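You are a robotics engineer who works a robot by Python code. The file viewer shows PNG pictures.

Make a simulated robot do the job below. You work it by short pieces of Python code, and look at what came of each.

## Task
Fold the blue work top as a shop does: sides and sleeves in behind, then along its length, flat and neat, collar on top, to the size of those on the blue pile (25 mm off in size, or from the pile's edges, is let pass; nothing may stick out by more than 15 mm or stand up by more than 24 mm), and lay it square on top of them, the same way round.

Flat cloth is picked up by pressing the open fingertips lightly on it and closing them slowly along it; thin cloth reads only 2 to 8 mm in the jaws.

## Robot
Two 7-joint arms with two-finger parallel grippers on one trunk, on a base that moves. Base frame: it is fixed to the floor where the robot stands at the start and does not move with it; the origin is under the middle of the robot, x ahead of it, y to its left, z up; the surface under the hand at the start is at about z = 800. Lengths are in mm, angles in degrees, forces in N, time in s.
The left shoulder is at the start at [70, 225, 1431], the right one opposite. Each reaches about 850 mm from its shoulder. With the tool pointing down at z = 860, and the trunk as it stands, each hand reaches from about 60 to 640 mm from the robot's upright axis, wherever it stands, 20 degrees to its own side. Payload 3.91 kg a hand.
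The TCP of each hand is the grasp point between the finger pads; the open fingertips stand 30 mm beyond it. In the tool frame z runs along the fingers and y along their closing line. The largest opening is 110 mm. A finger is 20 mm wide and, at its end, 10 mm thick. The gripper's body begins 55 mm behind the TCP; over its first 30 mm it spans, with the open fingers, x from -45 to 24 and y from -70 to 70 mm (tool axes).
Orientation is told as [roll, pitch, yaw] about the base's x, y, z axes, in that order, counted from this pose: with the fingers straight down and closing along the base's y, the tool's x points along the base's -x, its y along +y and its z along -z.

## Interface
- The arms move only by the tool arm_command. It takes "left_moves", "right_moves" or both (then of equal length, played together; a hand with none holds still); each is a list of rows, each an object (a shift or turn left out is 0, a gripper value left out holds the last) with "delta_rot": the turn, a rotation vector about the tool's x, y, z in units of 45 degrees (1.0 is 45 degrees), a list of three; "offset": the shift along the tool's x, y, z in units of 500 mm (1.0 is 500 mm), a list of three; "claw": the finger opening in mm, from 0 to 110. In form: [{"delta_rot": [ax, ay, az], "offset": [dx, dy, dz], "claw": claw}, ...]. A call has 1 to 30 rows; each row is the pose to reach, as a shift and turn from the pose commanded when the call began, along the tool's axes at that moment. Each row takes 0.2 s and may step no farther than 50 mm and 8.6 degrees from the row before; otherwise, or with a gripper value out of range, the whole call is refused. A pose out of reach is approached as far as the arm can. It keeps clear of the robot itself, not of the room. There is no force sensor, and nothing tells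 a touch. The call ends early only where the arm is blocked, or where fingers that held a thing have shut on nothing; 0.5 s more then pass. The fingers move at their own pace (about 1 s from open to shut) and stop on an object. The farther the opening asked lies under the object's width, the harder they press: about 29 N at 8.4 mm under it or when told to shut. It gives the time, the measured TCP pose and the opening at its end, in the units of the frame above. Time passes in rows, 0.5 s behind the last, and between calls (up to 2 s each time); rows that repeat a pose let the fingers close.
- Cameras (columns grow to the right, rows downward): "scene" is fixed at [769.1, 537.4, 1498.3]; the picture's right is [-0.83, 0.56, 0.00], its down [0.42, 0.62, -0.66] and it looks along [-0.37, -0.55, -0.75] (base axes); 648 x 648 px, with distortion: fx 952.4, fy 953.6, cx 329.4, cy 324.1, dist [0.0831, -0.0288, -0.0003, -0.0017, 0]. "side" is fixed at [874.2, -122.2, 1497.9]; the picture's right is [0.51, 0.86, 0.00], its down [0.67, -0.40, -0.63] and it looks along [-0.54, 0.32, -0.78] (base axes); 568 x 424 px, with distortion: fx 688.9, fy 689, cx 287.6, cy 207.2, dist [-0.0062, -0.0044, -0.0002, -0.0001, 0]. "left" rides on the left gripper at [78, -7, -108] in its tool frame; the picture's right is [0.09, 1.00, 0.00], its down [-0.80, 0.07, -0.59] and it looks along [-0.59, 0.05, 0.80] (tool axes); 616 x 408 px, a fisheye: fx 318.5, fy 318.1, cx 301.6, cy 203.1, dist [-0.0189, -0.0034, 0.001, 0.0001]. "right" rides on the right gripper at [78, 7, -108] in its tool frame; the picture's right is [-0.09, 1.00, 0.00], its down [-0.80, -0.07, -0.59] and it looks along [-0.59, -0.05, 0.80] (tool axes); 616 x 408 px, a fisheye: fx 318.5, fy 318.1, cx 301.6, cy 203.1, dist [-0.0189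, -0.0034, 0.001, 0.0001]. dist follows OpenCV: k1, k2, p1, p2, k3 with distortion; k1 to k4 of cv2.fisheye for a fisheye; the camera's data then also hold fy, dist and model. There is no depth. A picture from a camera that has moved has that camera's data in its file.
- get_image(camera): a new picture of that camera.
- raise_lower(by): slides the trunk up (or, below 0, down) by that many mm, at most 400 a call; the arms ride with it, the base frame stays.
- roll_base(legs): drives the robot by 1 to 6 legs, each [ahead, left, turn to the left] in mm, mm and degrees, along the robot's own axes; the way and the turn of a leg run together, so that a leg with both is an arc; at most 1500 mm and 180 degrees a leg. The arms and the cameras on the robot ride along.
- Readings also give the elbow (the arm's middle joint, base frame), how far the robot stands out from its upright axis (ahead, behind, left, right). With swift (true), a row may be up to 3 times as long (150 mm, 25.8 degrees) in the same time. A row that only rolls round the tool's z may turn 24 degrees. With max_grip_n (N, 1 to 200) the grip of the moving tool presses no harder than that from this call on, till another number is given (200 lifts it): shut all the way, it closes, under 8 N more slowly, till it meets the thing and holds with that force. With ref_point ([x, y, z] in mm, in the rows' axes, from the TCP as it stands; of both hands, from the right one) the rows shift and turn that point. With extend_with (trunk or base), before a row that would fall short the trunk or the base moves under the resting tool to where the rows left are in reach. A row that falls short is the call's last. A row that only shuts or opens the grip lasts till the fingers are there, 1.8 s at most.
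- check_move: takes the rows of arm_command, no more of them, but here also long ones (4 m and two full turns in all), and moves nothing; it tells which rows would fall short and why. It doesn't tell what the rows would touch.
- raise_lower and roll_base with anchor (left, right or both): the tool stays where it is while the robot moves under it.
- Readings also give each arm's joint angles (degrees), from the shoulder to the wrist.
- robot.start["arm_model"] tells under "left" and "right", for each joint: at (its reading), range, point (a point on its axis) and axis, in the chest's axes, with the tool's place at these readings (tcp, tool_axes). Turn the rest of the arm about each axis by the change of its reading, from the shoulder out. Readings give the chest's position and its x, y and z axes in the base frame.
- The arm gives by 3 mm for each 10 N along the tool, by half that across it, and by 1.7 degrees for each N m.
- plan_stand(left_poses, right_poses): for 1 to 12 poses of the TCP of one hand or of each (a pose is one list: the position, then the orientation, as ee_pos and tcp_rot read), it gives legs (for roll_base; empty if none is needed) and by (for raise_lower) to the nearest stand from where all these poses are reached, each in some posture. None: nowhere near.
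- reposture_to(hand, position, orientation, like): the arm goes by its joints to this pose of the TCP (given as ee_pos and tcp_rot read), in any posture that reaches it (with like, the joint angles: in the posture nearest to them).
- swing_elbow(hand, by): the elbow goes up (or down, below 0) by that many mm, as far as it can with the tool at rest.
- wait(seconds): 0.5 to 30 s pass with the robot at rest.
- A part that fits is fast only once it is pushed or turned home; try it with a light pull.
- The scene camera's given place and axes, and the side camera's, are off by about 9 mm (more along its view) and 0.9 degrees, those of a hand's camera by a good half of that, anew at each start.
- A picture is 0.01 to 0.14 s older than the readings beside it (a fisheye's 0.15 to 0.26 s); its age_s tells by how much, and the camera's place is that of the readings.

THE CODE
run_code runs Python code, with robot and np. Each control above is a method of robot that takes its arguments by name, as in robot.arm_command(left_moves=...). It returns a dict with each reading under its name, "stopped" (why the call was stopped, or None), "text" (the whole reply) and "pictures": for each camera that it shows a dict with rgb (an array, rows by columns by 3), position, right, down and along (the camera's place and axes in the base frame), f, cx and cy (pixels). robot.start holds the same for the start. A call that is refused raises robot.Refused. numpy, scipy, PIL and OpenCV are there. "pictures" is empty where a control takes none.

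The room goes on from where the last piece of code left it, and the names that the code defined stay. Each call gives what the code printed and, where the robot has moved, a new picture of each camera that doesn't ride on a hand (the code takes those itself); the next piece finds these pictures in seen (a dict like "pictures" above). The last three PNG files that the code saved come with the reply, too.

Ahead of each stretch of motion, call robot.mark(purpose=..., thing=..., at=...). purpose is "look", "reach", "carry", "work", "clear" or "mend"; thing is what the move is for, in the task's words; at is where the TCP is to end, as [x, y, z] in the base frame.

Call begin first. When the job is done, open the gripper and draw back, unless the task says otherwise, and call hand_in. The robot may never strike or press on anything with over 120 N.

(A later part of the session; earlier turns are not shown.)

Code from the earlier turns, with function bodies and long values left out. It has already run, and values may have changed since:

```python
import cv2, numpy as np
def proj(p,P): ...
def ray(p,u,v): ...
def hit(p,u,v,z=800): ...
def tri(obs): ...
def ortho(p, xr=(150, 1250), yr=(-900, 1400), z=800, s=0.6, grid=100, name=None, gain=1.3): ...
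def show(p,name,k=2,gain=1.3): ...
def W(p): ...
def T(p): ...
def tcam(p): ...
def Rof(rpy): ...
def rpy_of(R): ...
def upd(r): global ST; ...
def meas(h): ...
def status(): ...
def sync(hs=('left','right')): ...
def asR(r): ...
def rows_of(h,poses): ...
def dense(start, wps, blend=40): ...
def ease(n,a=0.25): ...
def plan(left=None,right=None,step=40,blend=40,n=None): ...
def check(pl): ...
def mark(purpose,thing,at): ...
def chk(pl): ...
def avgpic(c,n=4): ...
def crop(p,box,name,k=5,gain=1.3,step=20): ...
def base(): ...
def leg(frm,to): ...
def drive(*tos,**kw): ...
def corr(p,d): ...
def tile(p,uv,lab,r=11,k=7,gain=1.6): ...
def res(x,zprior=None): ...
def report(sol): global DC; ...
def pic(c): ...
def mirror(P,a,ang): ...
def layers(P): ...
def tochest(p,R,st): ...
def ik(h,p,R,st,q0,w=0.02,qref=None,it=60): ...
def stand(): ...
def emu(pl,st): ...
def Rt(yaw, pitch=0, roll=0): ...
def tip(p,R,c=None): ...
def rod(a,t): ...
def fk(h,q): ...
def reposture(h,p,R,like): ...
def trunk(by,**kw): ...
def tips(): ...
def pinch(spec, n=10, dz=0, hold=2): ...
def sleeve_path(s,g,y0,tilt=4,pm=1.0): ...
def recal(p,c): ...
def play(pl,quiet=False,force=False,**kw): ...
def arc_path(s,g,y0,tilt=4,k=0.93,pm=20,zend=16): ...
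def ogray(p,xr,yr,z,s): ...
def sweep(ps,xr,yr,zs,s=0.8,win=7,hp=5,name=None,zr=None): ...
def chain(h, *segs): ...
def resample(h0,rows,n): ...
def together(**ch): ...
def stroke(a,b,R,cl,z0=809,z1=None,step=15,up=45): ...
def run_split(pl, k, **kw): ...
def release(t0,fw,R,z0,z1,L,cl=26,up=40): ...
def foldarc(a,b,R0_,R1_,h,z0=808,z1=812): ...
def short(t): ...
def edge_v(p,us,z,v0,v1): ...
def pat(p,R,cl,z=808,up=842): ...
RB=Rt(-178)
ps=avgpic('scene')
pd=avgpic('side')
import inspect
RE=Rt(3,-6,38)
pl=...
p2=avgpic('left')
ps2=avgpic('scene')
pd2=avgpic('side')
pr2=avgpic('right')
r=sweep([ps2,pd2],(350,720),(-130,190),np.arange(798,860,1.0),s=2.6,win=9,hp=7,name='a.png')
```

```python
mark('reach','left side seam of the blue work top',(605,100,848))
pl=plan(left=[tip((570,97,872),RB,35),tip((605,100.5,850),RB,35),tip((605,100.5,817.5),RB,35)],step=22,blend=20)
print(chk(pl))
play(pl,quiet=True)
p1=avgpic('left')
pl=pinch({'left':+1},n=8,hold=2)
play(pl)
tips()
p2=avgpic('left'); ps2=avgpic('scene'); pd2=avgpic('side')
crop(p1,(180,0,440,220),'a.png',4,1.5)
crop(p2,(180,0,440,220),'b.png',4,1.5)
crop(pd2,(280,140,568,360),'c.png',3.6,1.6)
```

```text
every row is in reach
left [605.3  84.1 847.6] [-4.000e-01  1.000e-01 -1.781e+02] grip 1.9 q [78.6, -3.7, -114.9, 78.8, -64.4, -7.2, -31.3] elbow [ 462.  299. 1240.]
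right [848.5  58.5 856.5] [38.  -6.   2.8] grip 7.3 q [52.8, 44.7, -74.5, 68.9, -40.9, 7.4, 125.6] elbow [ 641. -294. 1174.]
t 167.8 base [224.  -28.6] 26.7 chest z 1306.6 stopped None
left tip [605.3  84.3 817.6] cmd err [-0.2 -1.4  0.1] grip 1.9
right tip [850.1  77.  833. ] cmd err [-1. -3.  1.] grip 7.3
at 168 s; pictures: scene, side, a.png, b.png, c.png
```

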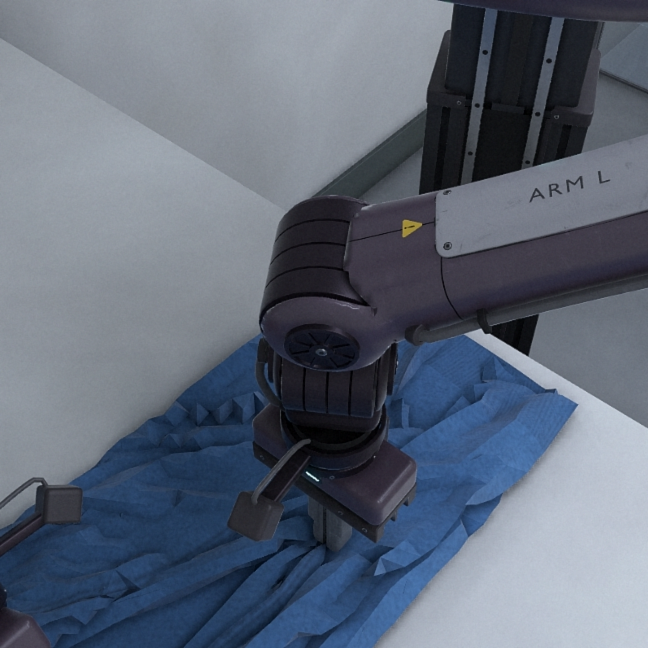

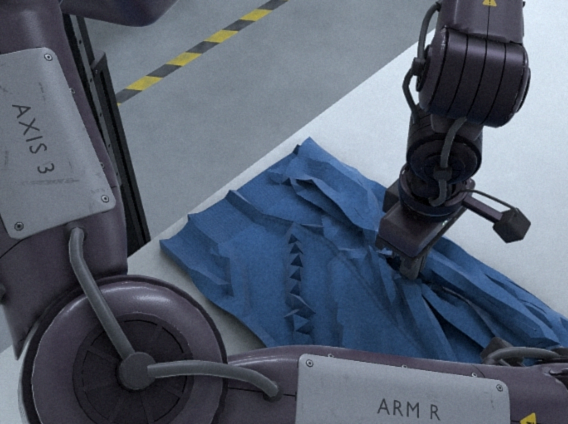

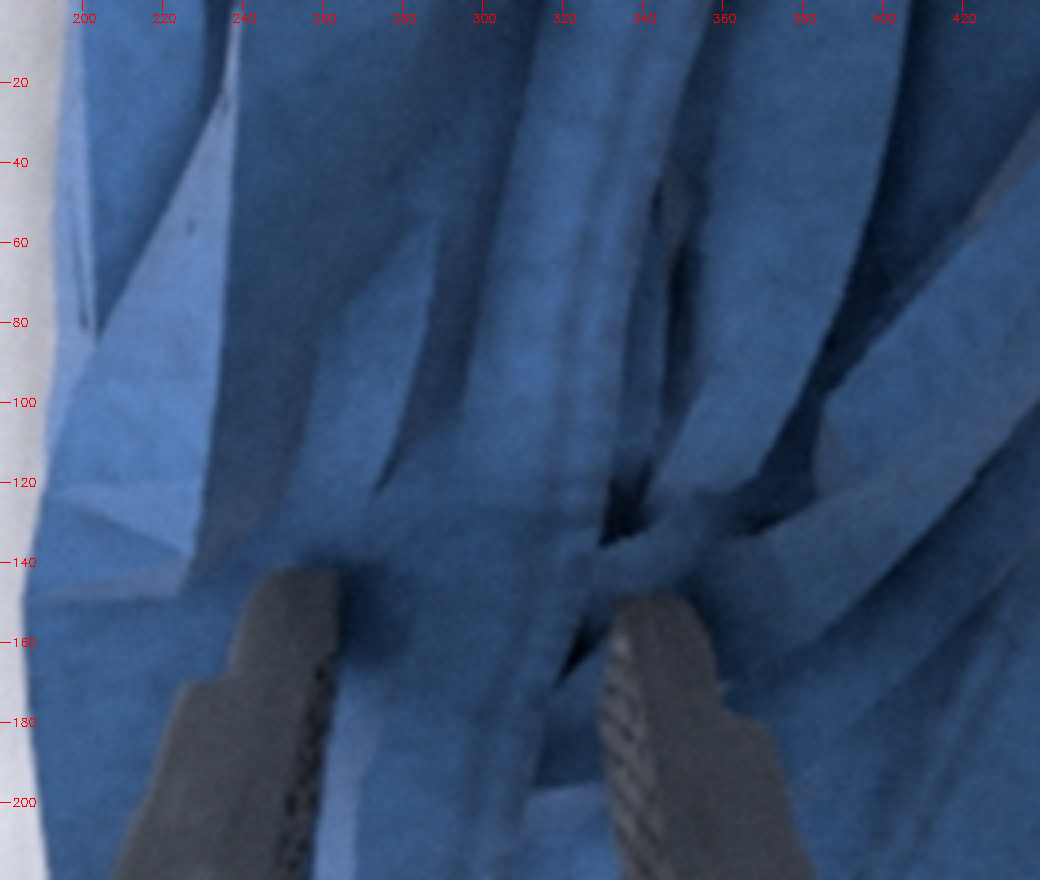

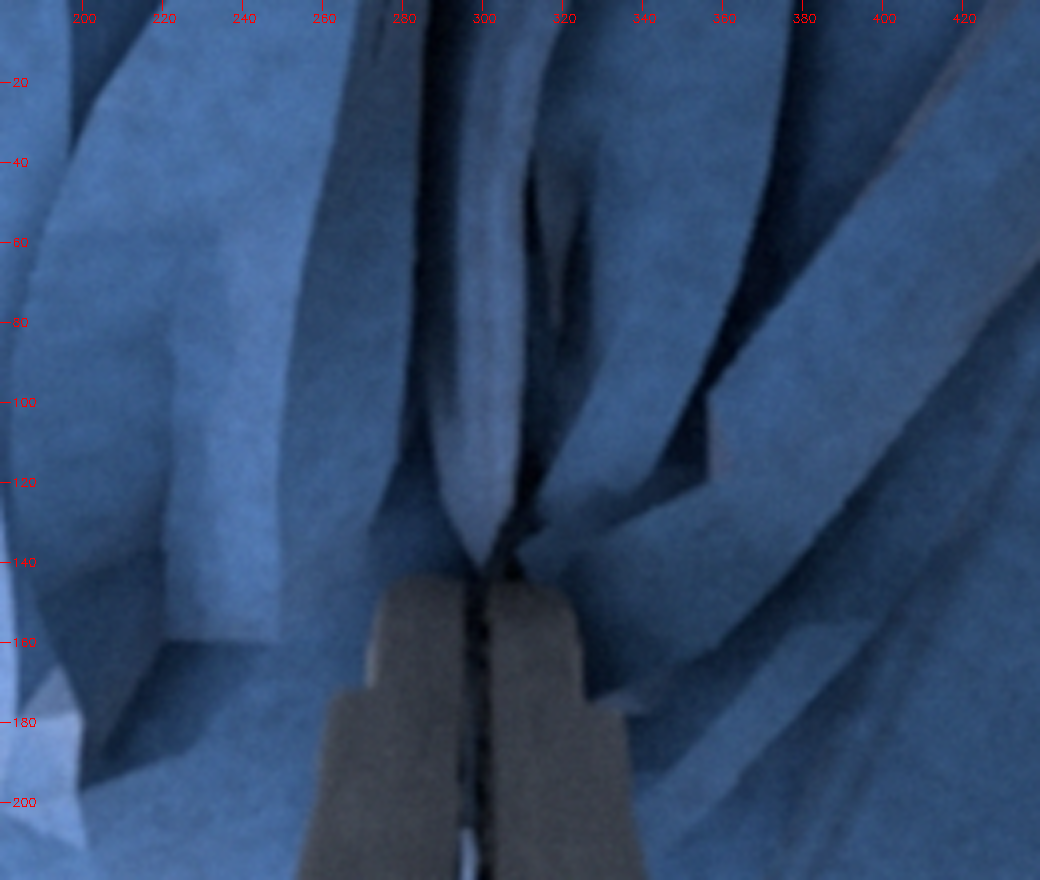

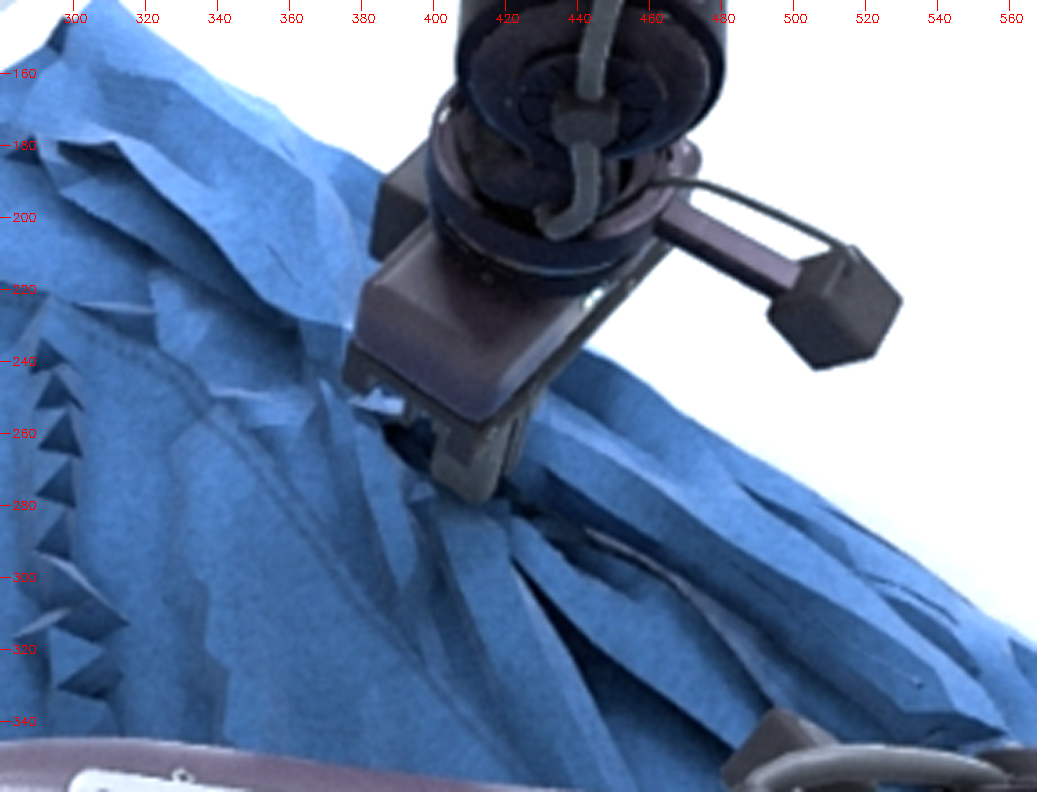

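```python
print(edge_v(ps2,np.arange(380,660,30),806,120,220))
ortho(ps2,(330,750),(-150,260),806,2.3,50,'a.png',1.5)
show(p2,'b.png',2,1.4)
```

```text
[nan, nan, nan, nan, nan, nan, nan, nan, nan, nan]
at 168 s; pictures: a.png, b.png
```

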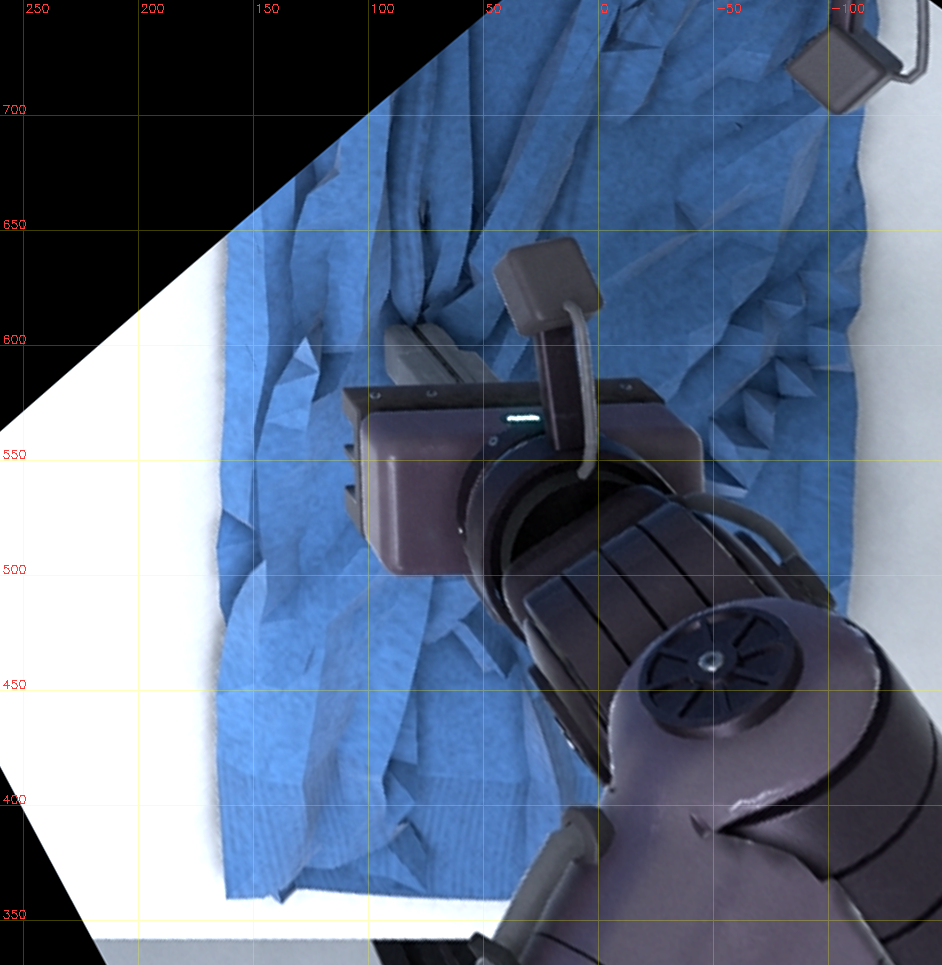

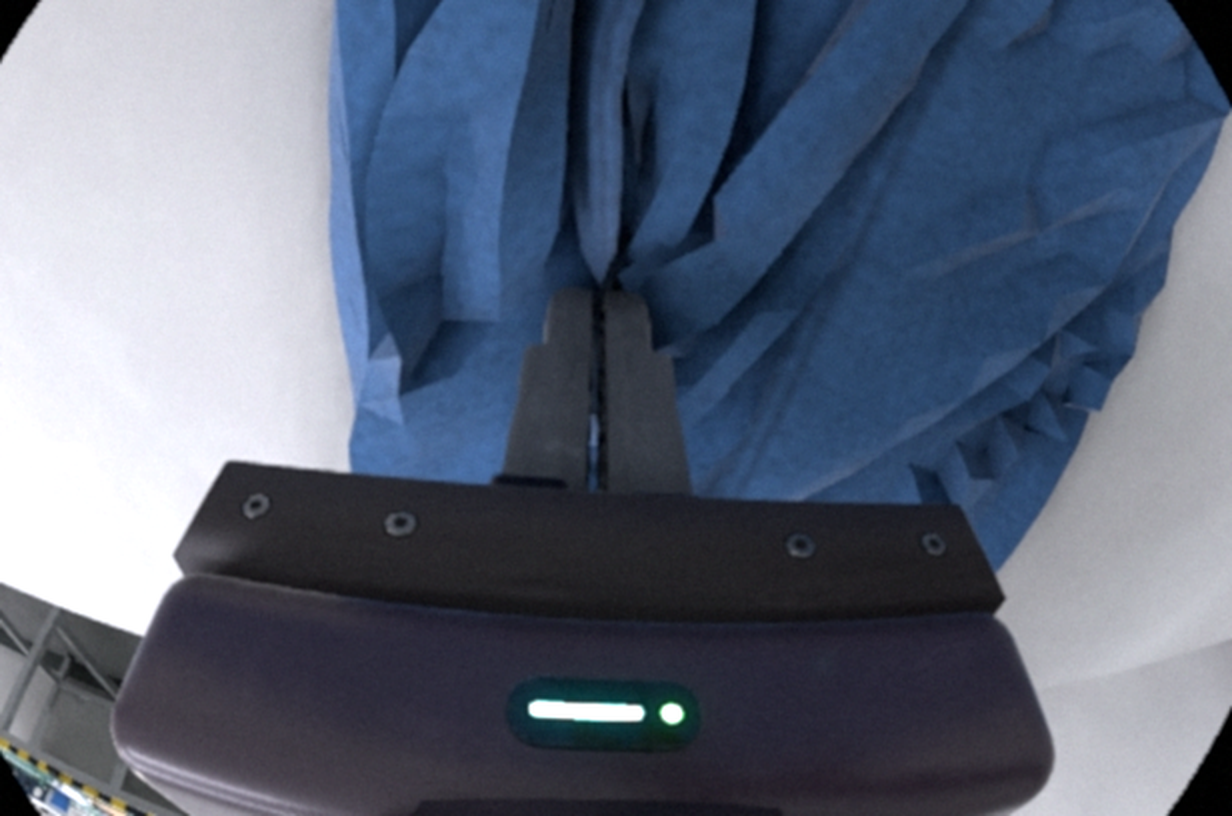

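```python
mark('work','left side of the blue work top',(603,55,857))
pl=plan(left=[tip((604,82,852),RB),tip((603,62,850),RB),tip((603,55,827),RB)],right=[tip((852,76,850),RE),tip((852,66,848),RE),tip((852,62,832),RE)],step=12,blend=15)
print(chk(pl))
play(pl)
tips()
p2=avgpic('left'); ps2=avgpic('scene'); pd2=avgpic('side'); pr2=avgpic('right')
ortho(ps2,(330,750),(-150,260),806,2.3,50,'a.png',1.5)
show(p2,'b.png',2,1.4)
show(pr2,'c.png',2,1.4)
```

```text
every row is in reach
left [602.9  54.1 857.1] [-4.000e-01  1.000e-01 -1.781e+02] grip 1.9 q [78.4, -7.6, -113.4, 77.9, -66.5, -7.3, -28.4] elbow [ 468.  279. 1240.]
right [849.5  40.6 856.3] [38.  -6.   2.8] grip 7.3 q [51.8, 47.0, -73.8, 70.0, -41.0, 8.3, 124.7] elbow [ 637. -306. 1176.]
t 170.1 base [224.  -28.6] 26.7 chest z 1306.6 stopped None
left tip [603.   54.3 827.1] cmd err [-0.1 -0.9  0.1] grip 1.9
right tip [851.   59.2 832.8] cmd err [-1.  -2.8  0.8] grip 7.3
at 170 s; pictures: scene, side, a.png, b.png, c.png
```

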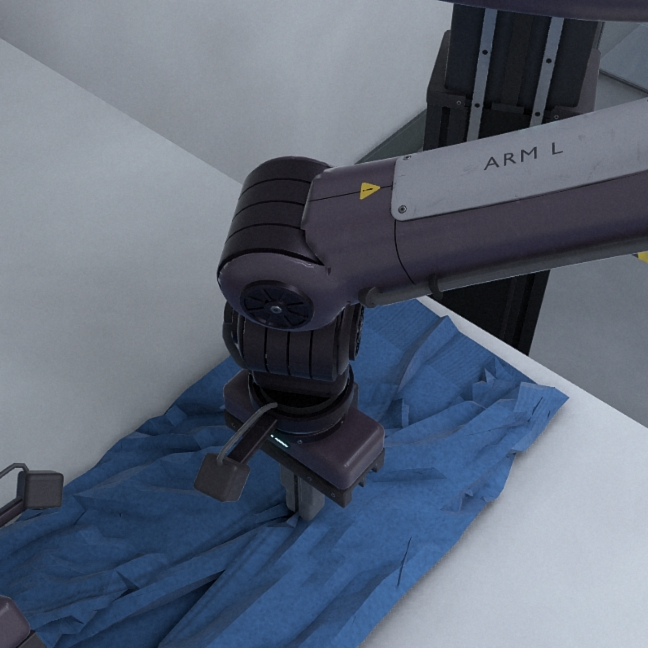

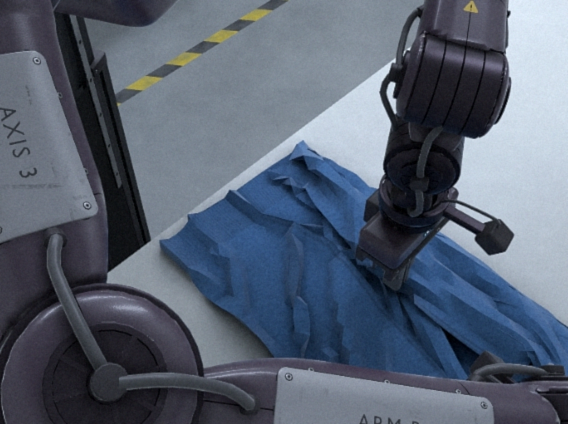

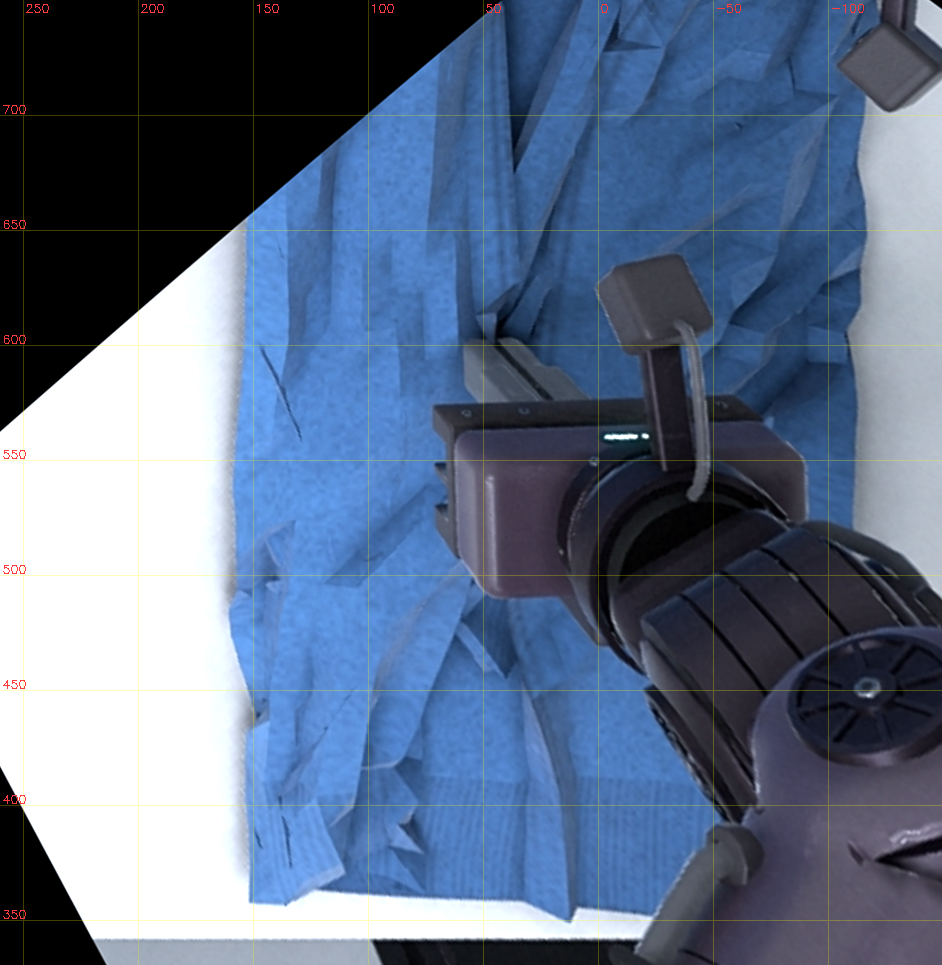

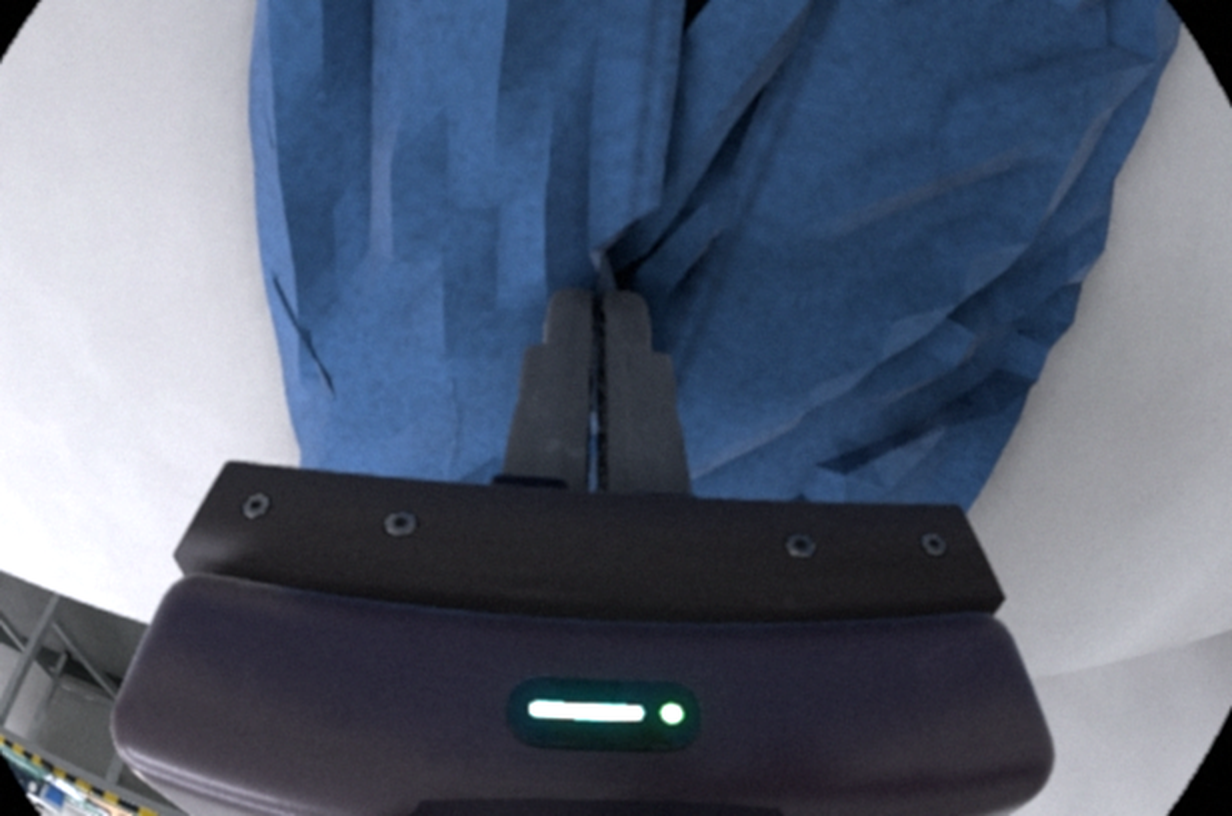

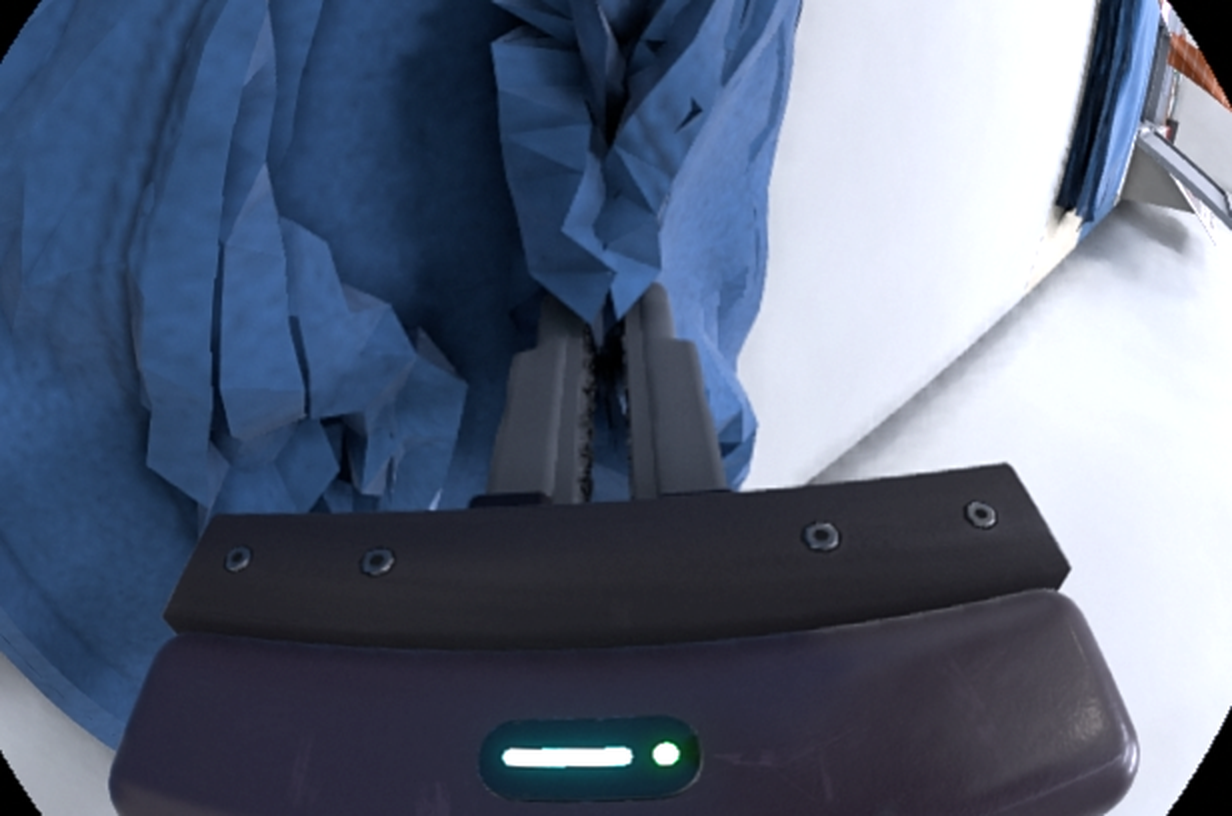

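```python
mark('clear','left side of the blue work top',(850,0,990))
L=chain('left',('go',[tip((603,53,824),RB,8),tip((603,46,825),RB,24)],3),('go',[tip((603,30,828),RB,28),tip((600,22,870),RB,30),tip((560,120,940),RB,30),tip((500,270,960),Rt(-160),30)],35,30))
Rr=chain('right',('go',[tip((852,61,830),RE,16),tip((852,56,833),RE,36)],3),('go',[tip((852,30,862),RE,40),tip((845,10,920),Rt(3,-6,15),40),tip((830,0,965),Rt(3,-6,0),40)],22,30))
pl=together(left=L,right=Rr)
print(chk(pl))
play(pl)
tips()
p2=avgpic('left'); ps2=avgpic('scene'); pd2=avgpic('side'); pr2=avgpic('right')
ortho(ps2,(330,800),(-170,230),812,2.2,50,'a.png',1.5)
ortho(pr2,(720,1080),(-180,230),812,2.4,50,'b.png',1.5)
show(pr2,'c.png',2,1.4)
```

```text
every row is in reach
left [499.8 269.1 990.6] [ 1.000e-01  1.000e-01 -1.603e+02] grip 30.8 q [102.1, 40.8, -114.2, 121.8, -71.3, -0.9, -18.0] elbow [ 314.  470. 1348.]
right [826.   -2.8 996.2] [ 0.1 -6.   3.1] grip 39.9 q [83.5, 43.4, -88.4, 84.6, -83.8, -9.9, 154.2] elbow [ 680. -268. 1280.]
t 175.2 base [224.  -28.6] 26.7 chest z 1305.6 stopped None
left tip [499.8 269.1 960.6] cmd err [-0.2 -0.9  0.6] grip 30.8
right tip [829.2  -2.6 966.4] cmd err [-0.8 -2.6  1.4] grip 39.9
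at 175 s; pictures: scene, side, a.png, b.png, c.png
```

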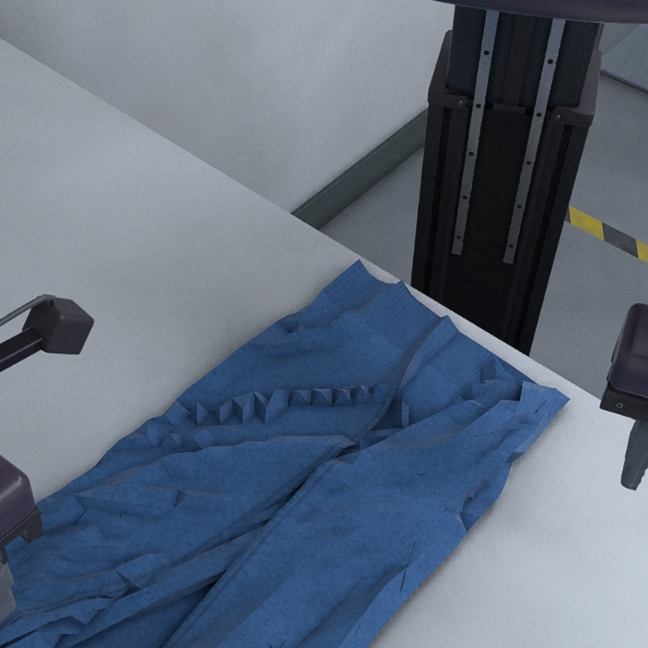

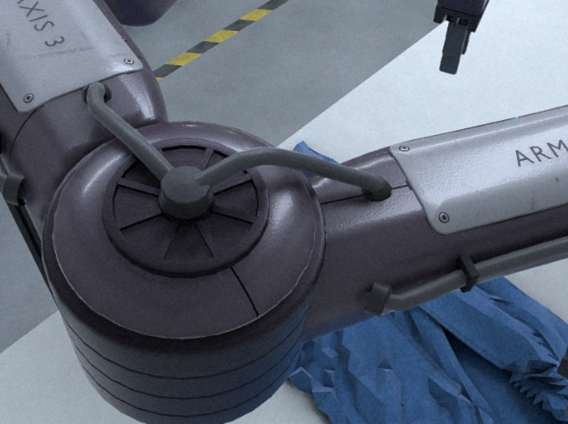

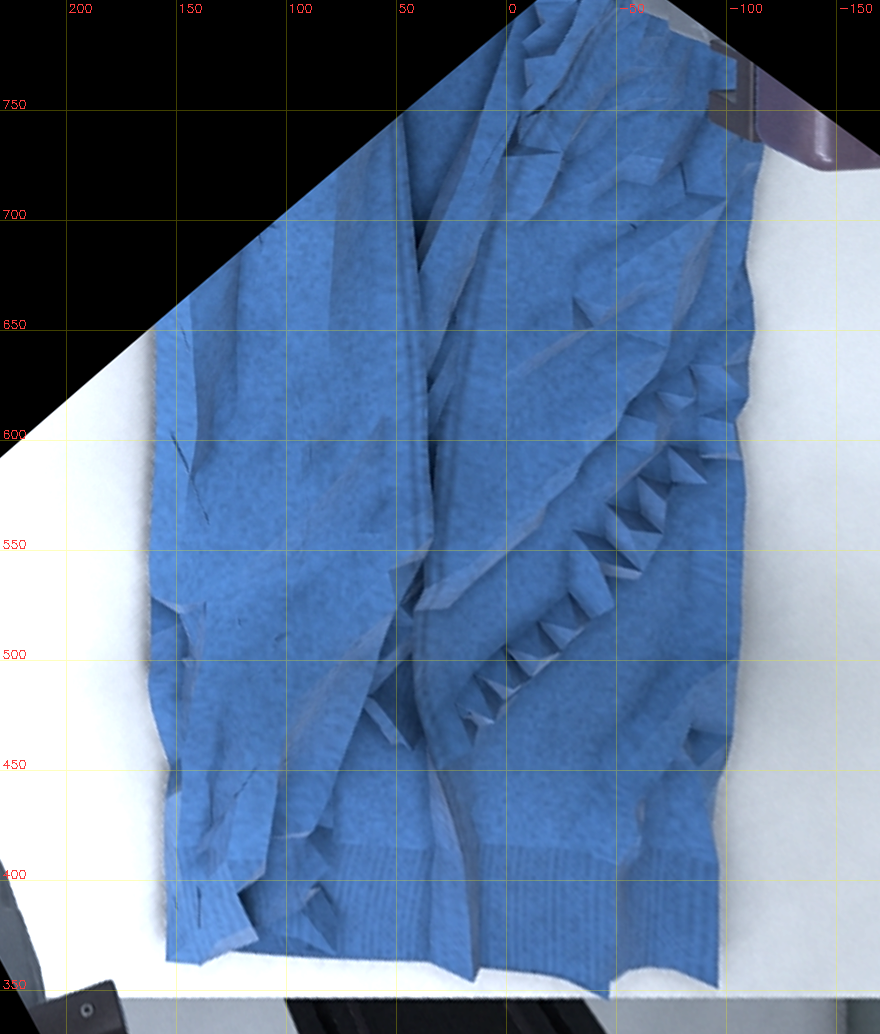

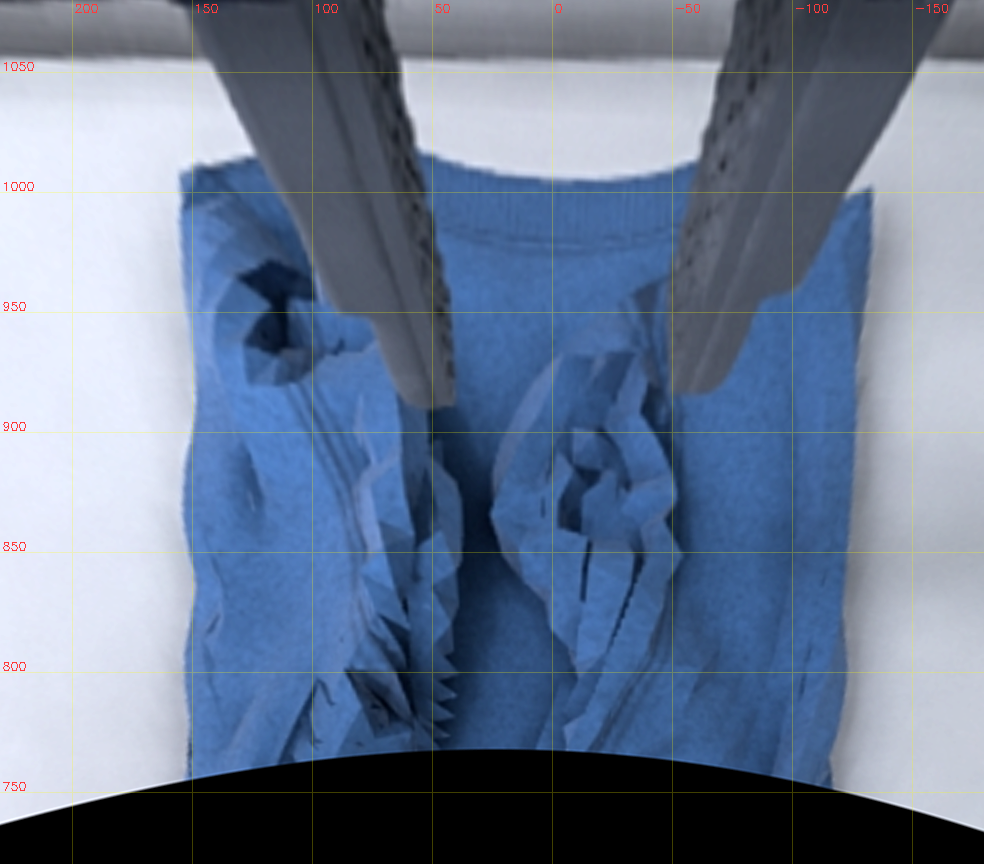

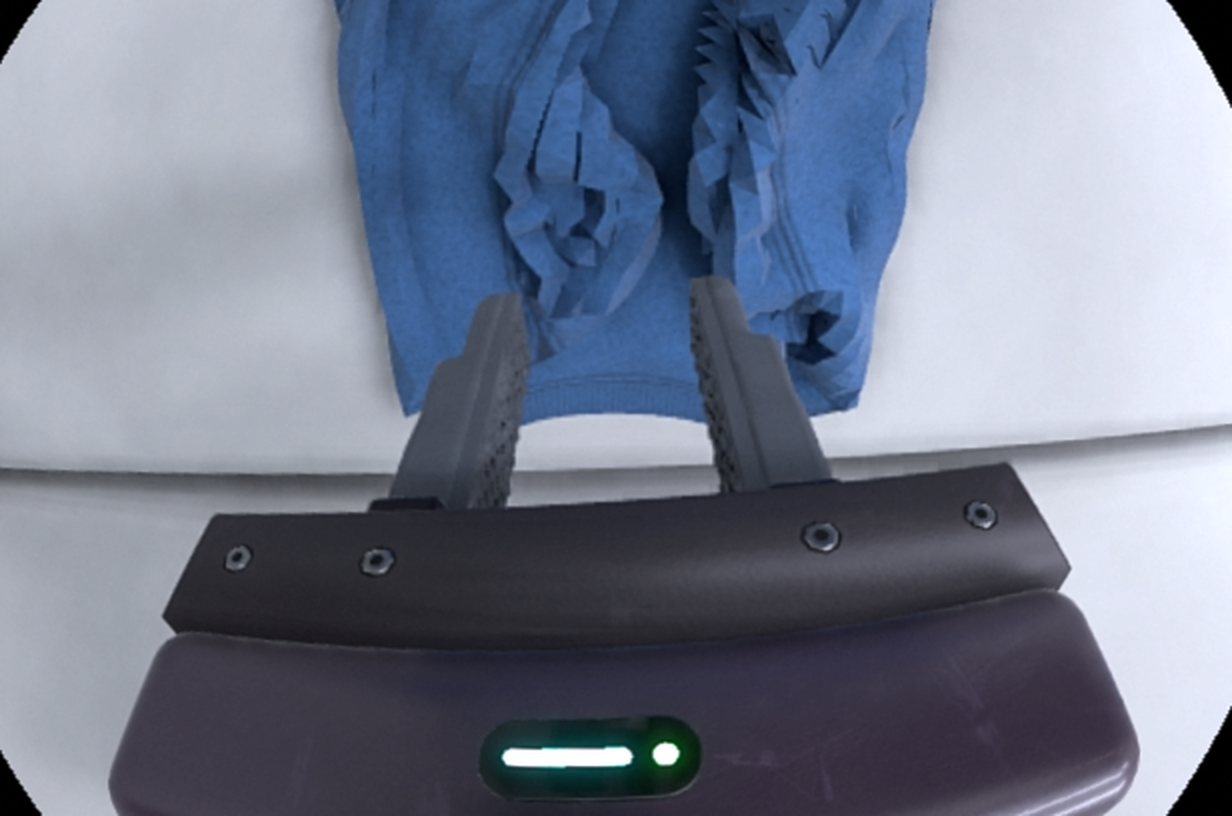

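```python
b=stand(); h=np.radians(b[2]); Rb=np.array([[np.cos(h),np.sin(h)],[-np.sin(h),np.cos(h)]])
for a,c in [((458,254),(101,217)),((510,263),(119,187))]:
    P,e=tri([(ps,*a),(pd,*c)]); print(P,e,'rel',Rb@(P[:2]-np.array(b[:2])))
crop(ps2,(400,0,648,360),'a.png',2.8,2.2)
crop(pd,(0,0,200,300),'b.png',3.3,2.2)
r=robot.check_move(left_moves=[{"offset":[0,0,0]}]); print(r['text'][:1500])
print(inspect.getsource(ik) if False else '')
import json
print(json.dumps(robot.start['arm_model']['left'],default=lambda o:np.round(o,1).tolist())[:1500])
```

```text
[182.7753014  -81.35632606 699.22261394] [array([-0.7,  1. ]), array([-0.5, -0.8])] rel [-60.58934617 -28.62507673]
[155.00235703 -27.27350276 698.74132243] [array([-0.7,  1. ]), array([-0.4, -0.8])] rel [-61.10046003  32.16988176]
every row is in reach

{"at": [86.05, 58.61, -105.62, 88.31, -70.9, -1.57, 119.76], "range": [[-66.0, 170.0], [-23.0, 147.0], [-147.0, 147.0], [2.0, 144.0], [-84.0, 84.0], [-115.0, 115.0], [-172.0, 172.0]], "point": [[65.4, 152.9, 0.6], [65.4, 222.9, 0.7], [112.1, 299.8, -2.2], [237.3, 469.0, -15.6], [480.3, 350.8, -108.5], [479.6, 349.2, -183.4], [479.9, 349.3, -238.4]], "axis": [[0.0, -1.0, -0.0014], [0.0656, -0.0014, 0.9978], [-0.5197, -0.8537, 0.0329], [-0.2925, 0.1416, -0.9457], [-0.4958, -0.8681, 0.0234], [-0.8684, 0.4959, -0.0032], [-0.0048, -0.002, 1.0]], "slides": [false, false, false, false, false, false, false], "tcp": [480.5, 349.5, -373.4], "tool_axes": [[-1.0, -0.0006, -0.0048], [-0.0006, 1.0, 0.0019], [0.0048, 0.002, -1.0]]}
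at 175 s; pictures: scene, side, a.png, b.png
```

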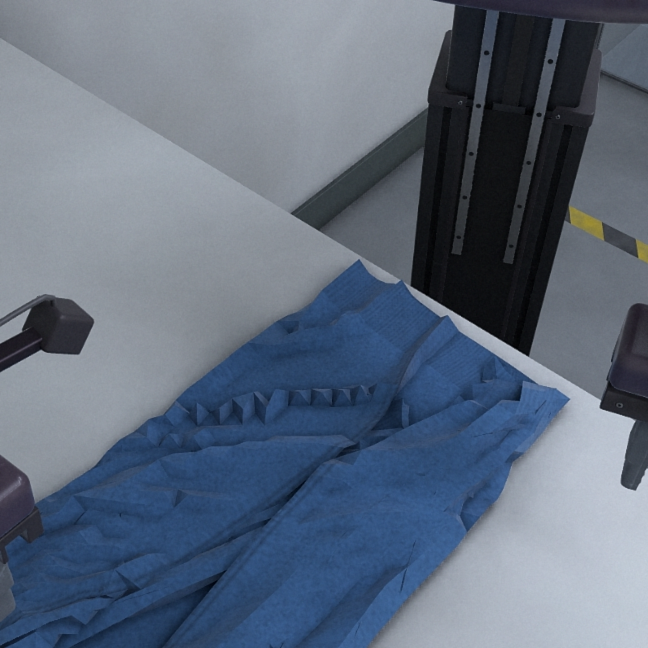

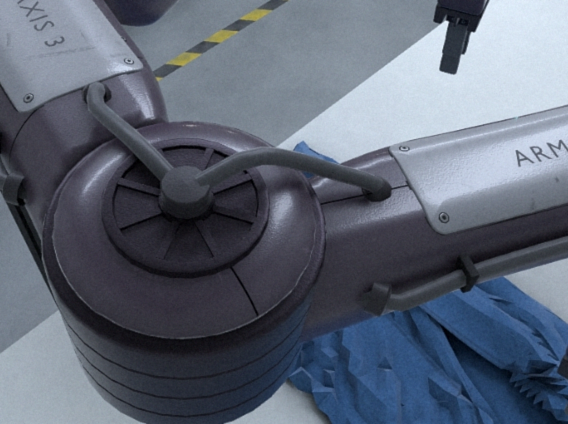

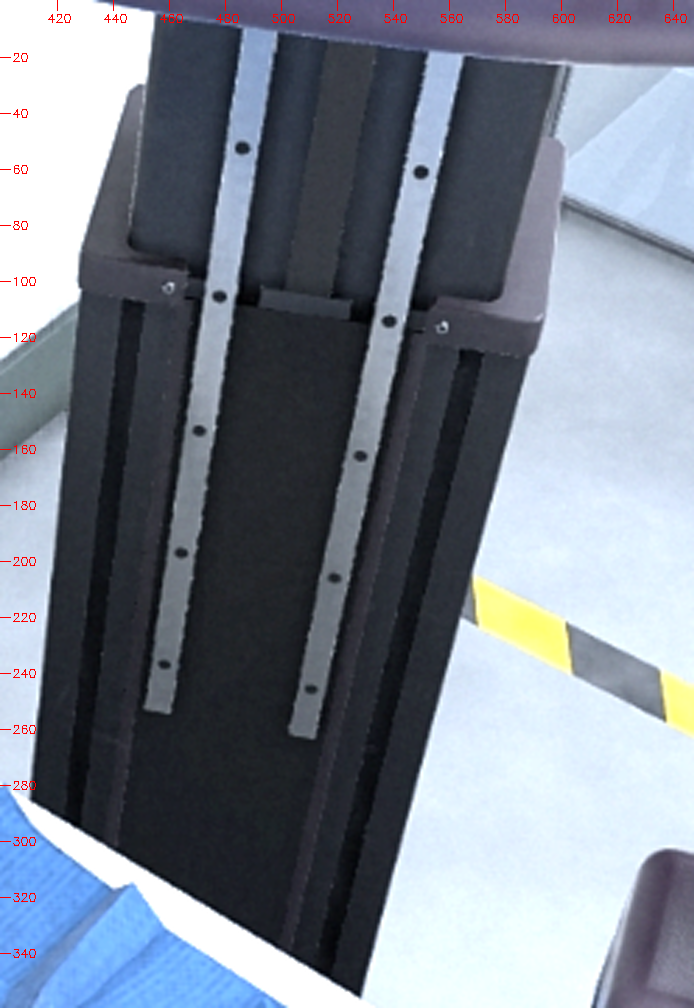

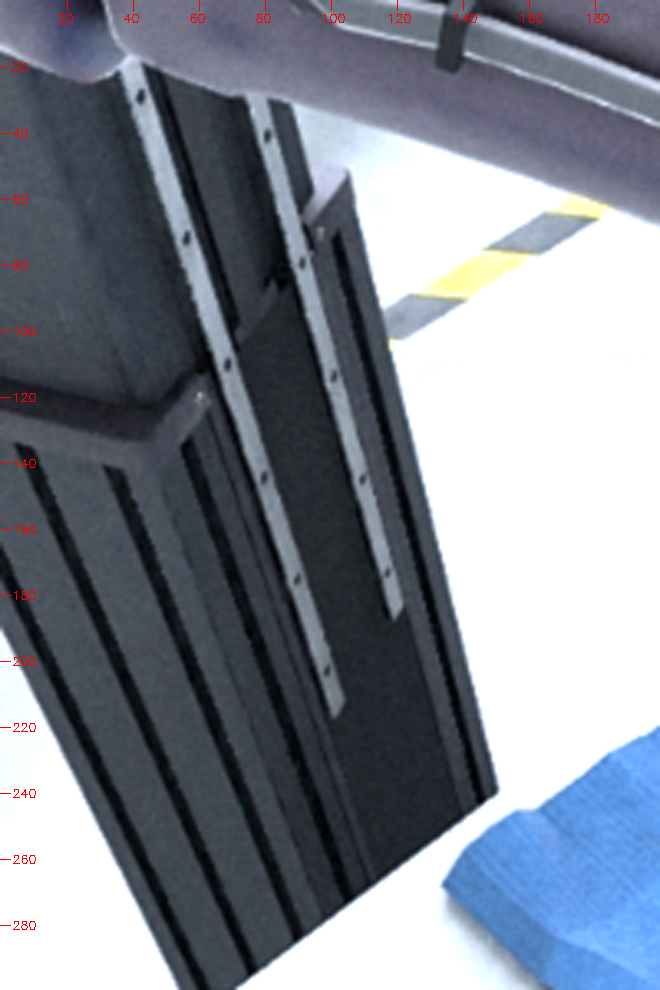

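```python
prA=pr2; psA=ps2
ortho(prA,(900,1080),(-180,230),805,2.4,25,'a.png',1.6)
q0L=np.array([102.1, 40.8, -114.2, 121.8, -71.3, -0.9, -18.0]); q0R=np.array([83.5, 43.4, -88.4, 84.6, -83.8, -9.9, 154.2])
for st in [(345,12,0,1200),(345,12,0,1240),(330,12,0,1200),(355,12,0,1240)]:
    for lean in (15,22,30):
        w=tip((1003,132,804),Rt(-68,-lean))
        r=ik('left',w[0],w[1],st,np.array([85,20,-100,40,-70,-10,40.]))
        print(st,lean,[np.round(x,1) for x in r])
```

```text
(345, 12, 0, 1200) 15 [array([ 77.9,  15.1, -88.2,  39.4, -69.5,   4.4,  45.5]), np.float64(0.0), array([[ 420.4,  167.9, 1200.6],
       [ 420.4,  237.9, 1200.7],
       [ 505.4,  261.4, 1182.8],
       [ 709. ,  296.7, 1140.4],
       [ 972.2,  197.6, 1089.7],
       [ 981.7,  184.8, 1016.5],
       [ 987.1,  171.6,  963.4]])]
(345, 12, 0, 1200) 22 [array([ 75.3,  21.9, -85.4,  47.5, -64.3,   6.2,  45.8]), np.float64(0.0), array([[ 420.4,  167.9, 1200.6],
       [ 420.4,  237.9, 1200.7],
       [ 501.2,  271.6, 1179.8],
       [ 697.4,  331.6, 1130.7],
       [ 958.3,  227.2, 1079.2],
       [ 972.2,  208.4, 1008. ],
       [ 979.9,  189.3,  957. ]])]
(345, 12, 0, 1200) 30 [array([ 71.9,  27.9, -82.9,  53.5, -58.1,   9.7,  45.1]), np.float64(0.0), array([[ 420.4,  167.9, 1200.6],
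       [ 420.4,  237.9, 1200.7],
       [ 496.1,  280.2, 1176.4],
       [ 682.2,  361.1, 1119. ],
       [ 942.6,  257.7, 1063. ],
       [ 961.8,  234. ,  994.5],
       [ 972.2,  208.5,  946.9]])]
(345, 12, 0, 1240) 15 [array([ 74.6,  11.4, -90.4,  32.3, -65.4,   6.2,  42.4]), np.float64(0.0), array([[ 420.4,  167.9, 1240.6],
       [ 420.4,  237.9, 1240.7],
       [ 505.5,  255.9, 1217.7],
       [ 708. ,  278. , 1162.7],
       [ 971.6,  195.2, 1090. ],
       [ 981.7,  184.8, 1016.5],
       [ 987.1,  171.6,  963.4]])]
(345, 12, 0, 1240) 22 [array([ 72.2,  18.8, -87.3,  41.4, -60.4,   7.6,  42.9]), np.float64(0.0), array([[ 420.4,  167.9, 1240.6],
       [ 420.4,  237.9, 1240.7],
       [ 501.6,  267.1, 1215. ],
       [ 697.4,  316. , 1153.9],
       [ 958. ,  225.4, 1079.6],
       [ 972.2,  208.4, 1008. ],
       [ 979.9,  189.3,  957. ]])]
(345, 12, 0, 1240) 30 [array([ 69. ,  24.8, -84.7,  47.5, -54.3,  11.3,  42.2]), np.float64(0.0), array([[ 420.4,  167.9, 1240.6],
       [ 420.4,  237.9, 1240.7],
       [ 496.7,  275.9, 1211.8],
       [ 683.3,  346.1, 1143. ],
       [ 942.5,  255.6, 1063.6],
       [ 961.8,  234. ,  994.5],
       [ 972.2,  208.5,  946.9]])]
(330, 12, 0, 1200) 15 [array([ 78.9,   8.7, -90.4,  27.2, -69.7,   8.4,  40.7]), np.float64(0.0), array([[ 405.4,  167.9, 1200.6],
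       [ 405.4,  237.9, 1200.7],
       [ 492.8,  251.7, 1183.9],
       [ 699.5,  263.7, 1143.7],
       [ 970.9,  192.4, 1090.3],
       [ 981.7,  184.8, 1016.5],
       [ 987.1,  171.6,  963.4]])]
(330, 12, 0, 1200) 22 [array([ 76.3,  17.3, -86.4,  38.6, -64.8,   8.9,  42.4]), np.float64(0.0), array([[ 405.4,  167.9, 1200.6],
       [ 405.4,  237.9, 1200.7],
       [ 489. ,  264.8, 1180.8],
       [ 690. ,  308.2, 1133.9],
       [ 957.6,  223.8, 1079.8],
       [ 972.2,  208.4, 1008. ],
       [ 979.9,  189.3,  957. ]])]
(330, 12, 0, 1200) 30 [array([ 73. ,  24. , -83.5,  46. , -58.8,  11.9,  42.3]), np.float64(0.0), array([[ 405.4,  167.9, 1200.6],
       [ 405.4,  237.9, 1200.7],
       [ 484.1,  274.6, 1177.1],
       [ 676.2,  341.8, 1121.6],
       [ 942.2,  254.8, 1063.8],
       [ 961.8,  234. ,  994.5],
       [ 972.2,  208.5,  946.9]])]
(355, 12, 0, 1240) 15 [array([ 74. ,  15.2, -89.4,  39.5, -65.3,   3.8,  45.1]), np.float64(0.0), array([[ 430.4,  167.9, 1240.6],
       [ 430.4,  237.9, 1240.7],
       [ 514. ,  261.6, 1217.2],
       [ 714.1,  297.2, 1160.9],
       [ 972.5,  198.3, 1089.6],
       [ 981.7,  184.8, 1016.5],
       [ 987.1,  171.6,  963.4]])]
(355, 12, 0, 1240) 22 [array([ 71.5,  21.7, -86.7,  47. , -60.1,   5.8,  45. ]), np.float64(0.0), array([[ 430.4,  167.9, 1240.6],
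       [ 430.4,  237.9, 1240.7],
       [ 509.8,  271.4, 1214.6],
       [ 702.3,  330.7, 1152.2],
       [ 958.6,  227.6, 1079.1],
       [ 972.2,  208.4, 1008. ],
       [ 979.9,  189.3,  957. ]])]
(355, 12, 0, 1240) 30 [array([ 68.3,  27.4, -84.4,  52.3, -53.8,   9.7,  43.9]), np.float64(0.0), array([[ 430.4,  167.9, 1240.6],
       [ 430.4,  237.9, 1240.7],
       [ 504.7,  279.5, 1211.5],
       [ 687.4,  358.5, 1141.7],
       [ 942.9,  257.6, 1063.1],
       [ 961.8,  234. ,  994.5],
       [ 972.2,  208.5,  946.9]])]
at 175 s; pictures: a.png
```

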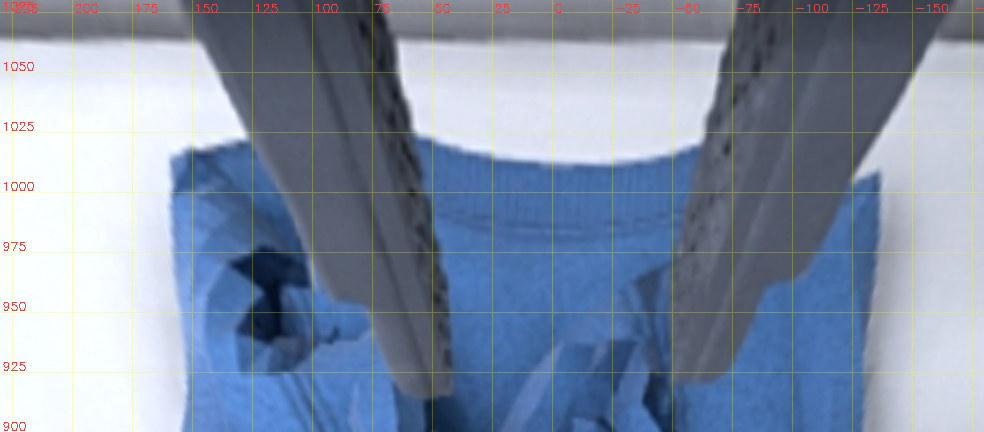

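```python
mark('reach','collar end of the blue work top',(890,-230,935))
drive((345,12,0))
sync(['left','right']); status(); tips()
pr3=avgpic('right'); pl3=avgpic('left'); ps3=avgpic('scene'); pd3=avgpic('side')
show(pr3,'a.png',2,1.4); show(pl3,'b.png',2,1.4)
```

```text
left [728.  153.8 990.5] [1.00e-01 1.00e-01 1.73e+02] grip 30.8 q [102.1, 40.7, -114.1, 121.9, -71.3, -0.9, -17.9] elbow [ 653.  417. 1348.]
right [ 897.1 -235.4  995.7] [  0.1  -6.  -23.6] grip 39.9 q [83.5, 43.5, -88.4, 84.8, -83.8, -9.9, 154.3] elbow [ 648. -407. 1280.]
t 177.5 base [348.6   7.7] 0.1 chest z 1305.5 stopped None
left [728.  153.8 990.5] [1.00e-01 1.00e-01 1.73e+02] grip 30.8 q [102.1, 40.7, -114.1, 121.9, -71.3, -0.9, -17.9] elbow [ 653.  417. 1348.]
right [ 897.1 -235.4  995.7] [  0.1  -6.  -23.6] grip 39.9 q [83.5, 43.5, -88.4, 84.8, -83.8, -9.9, 154.3] elbow [ 648. -407. 1280.]
t 177.5 base [348.6   7.7] 0.1 chest z 1305.5 stopped None
left tip [728.1 153.8 960.5] cmd err [0. 0. 0.] grip 30.8
right tip [ 900.  -236.6  965.9] cmd err [0. 0. 0.] grip 39.9
at 178 s; pictures: scene, side, a.png, b.png
```

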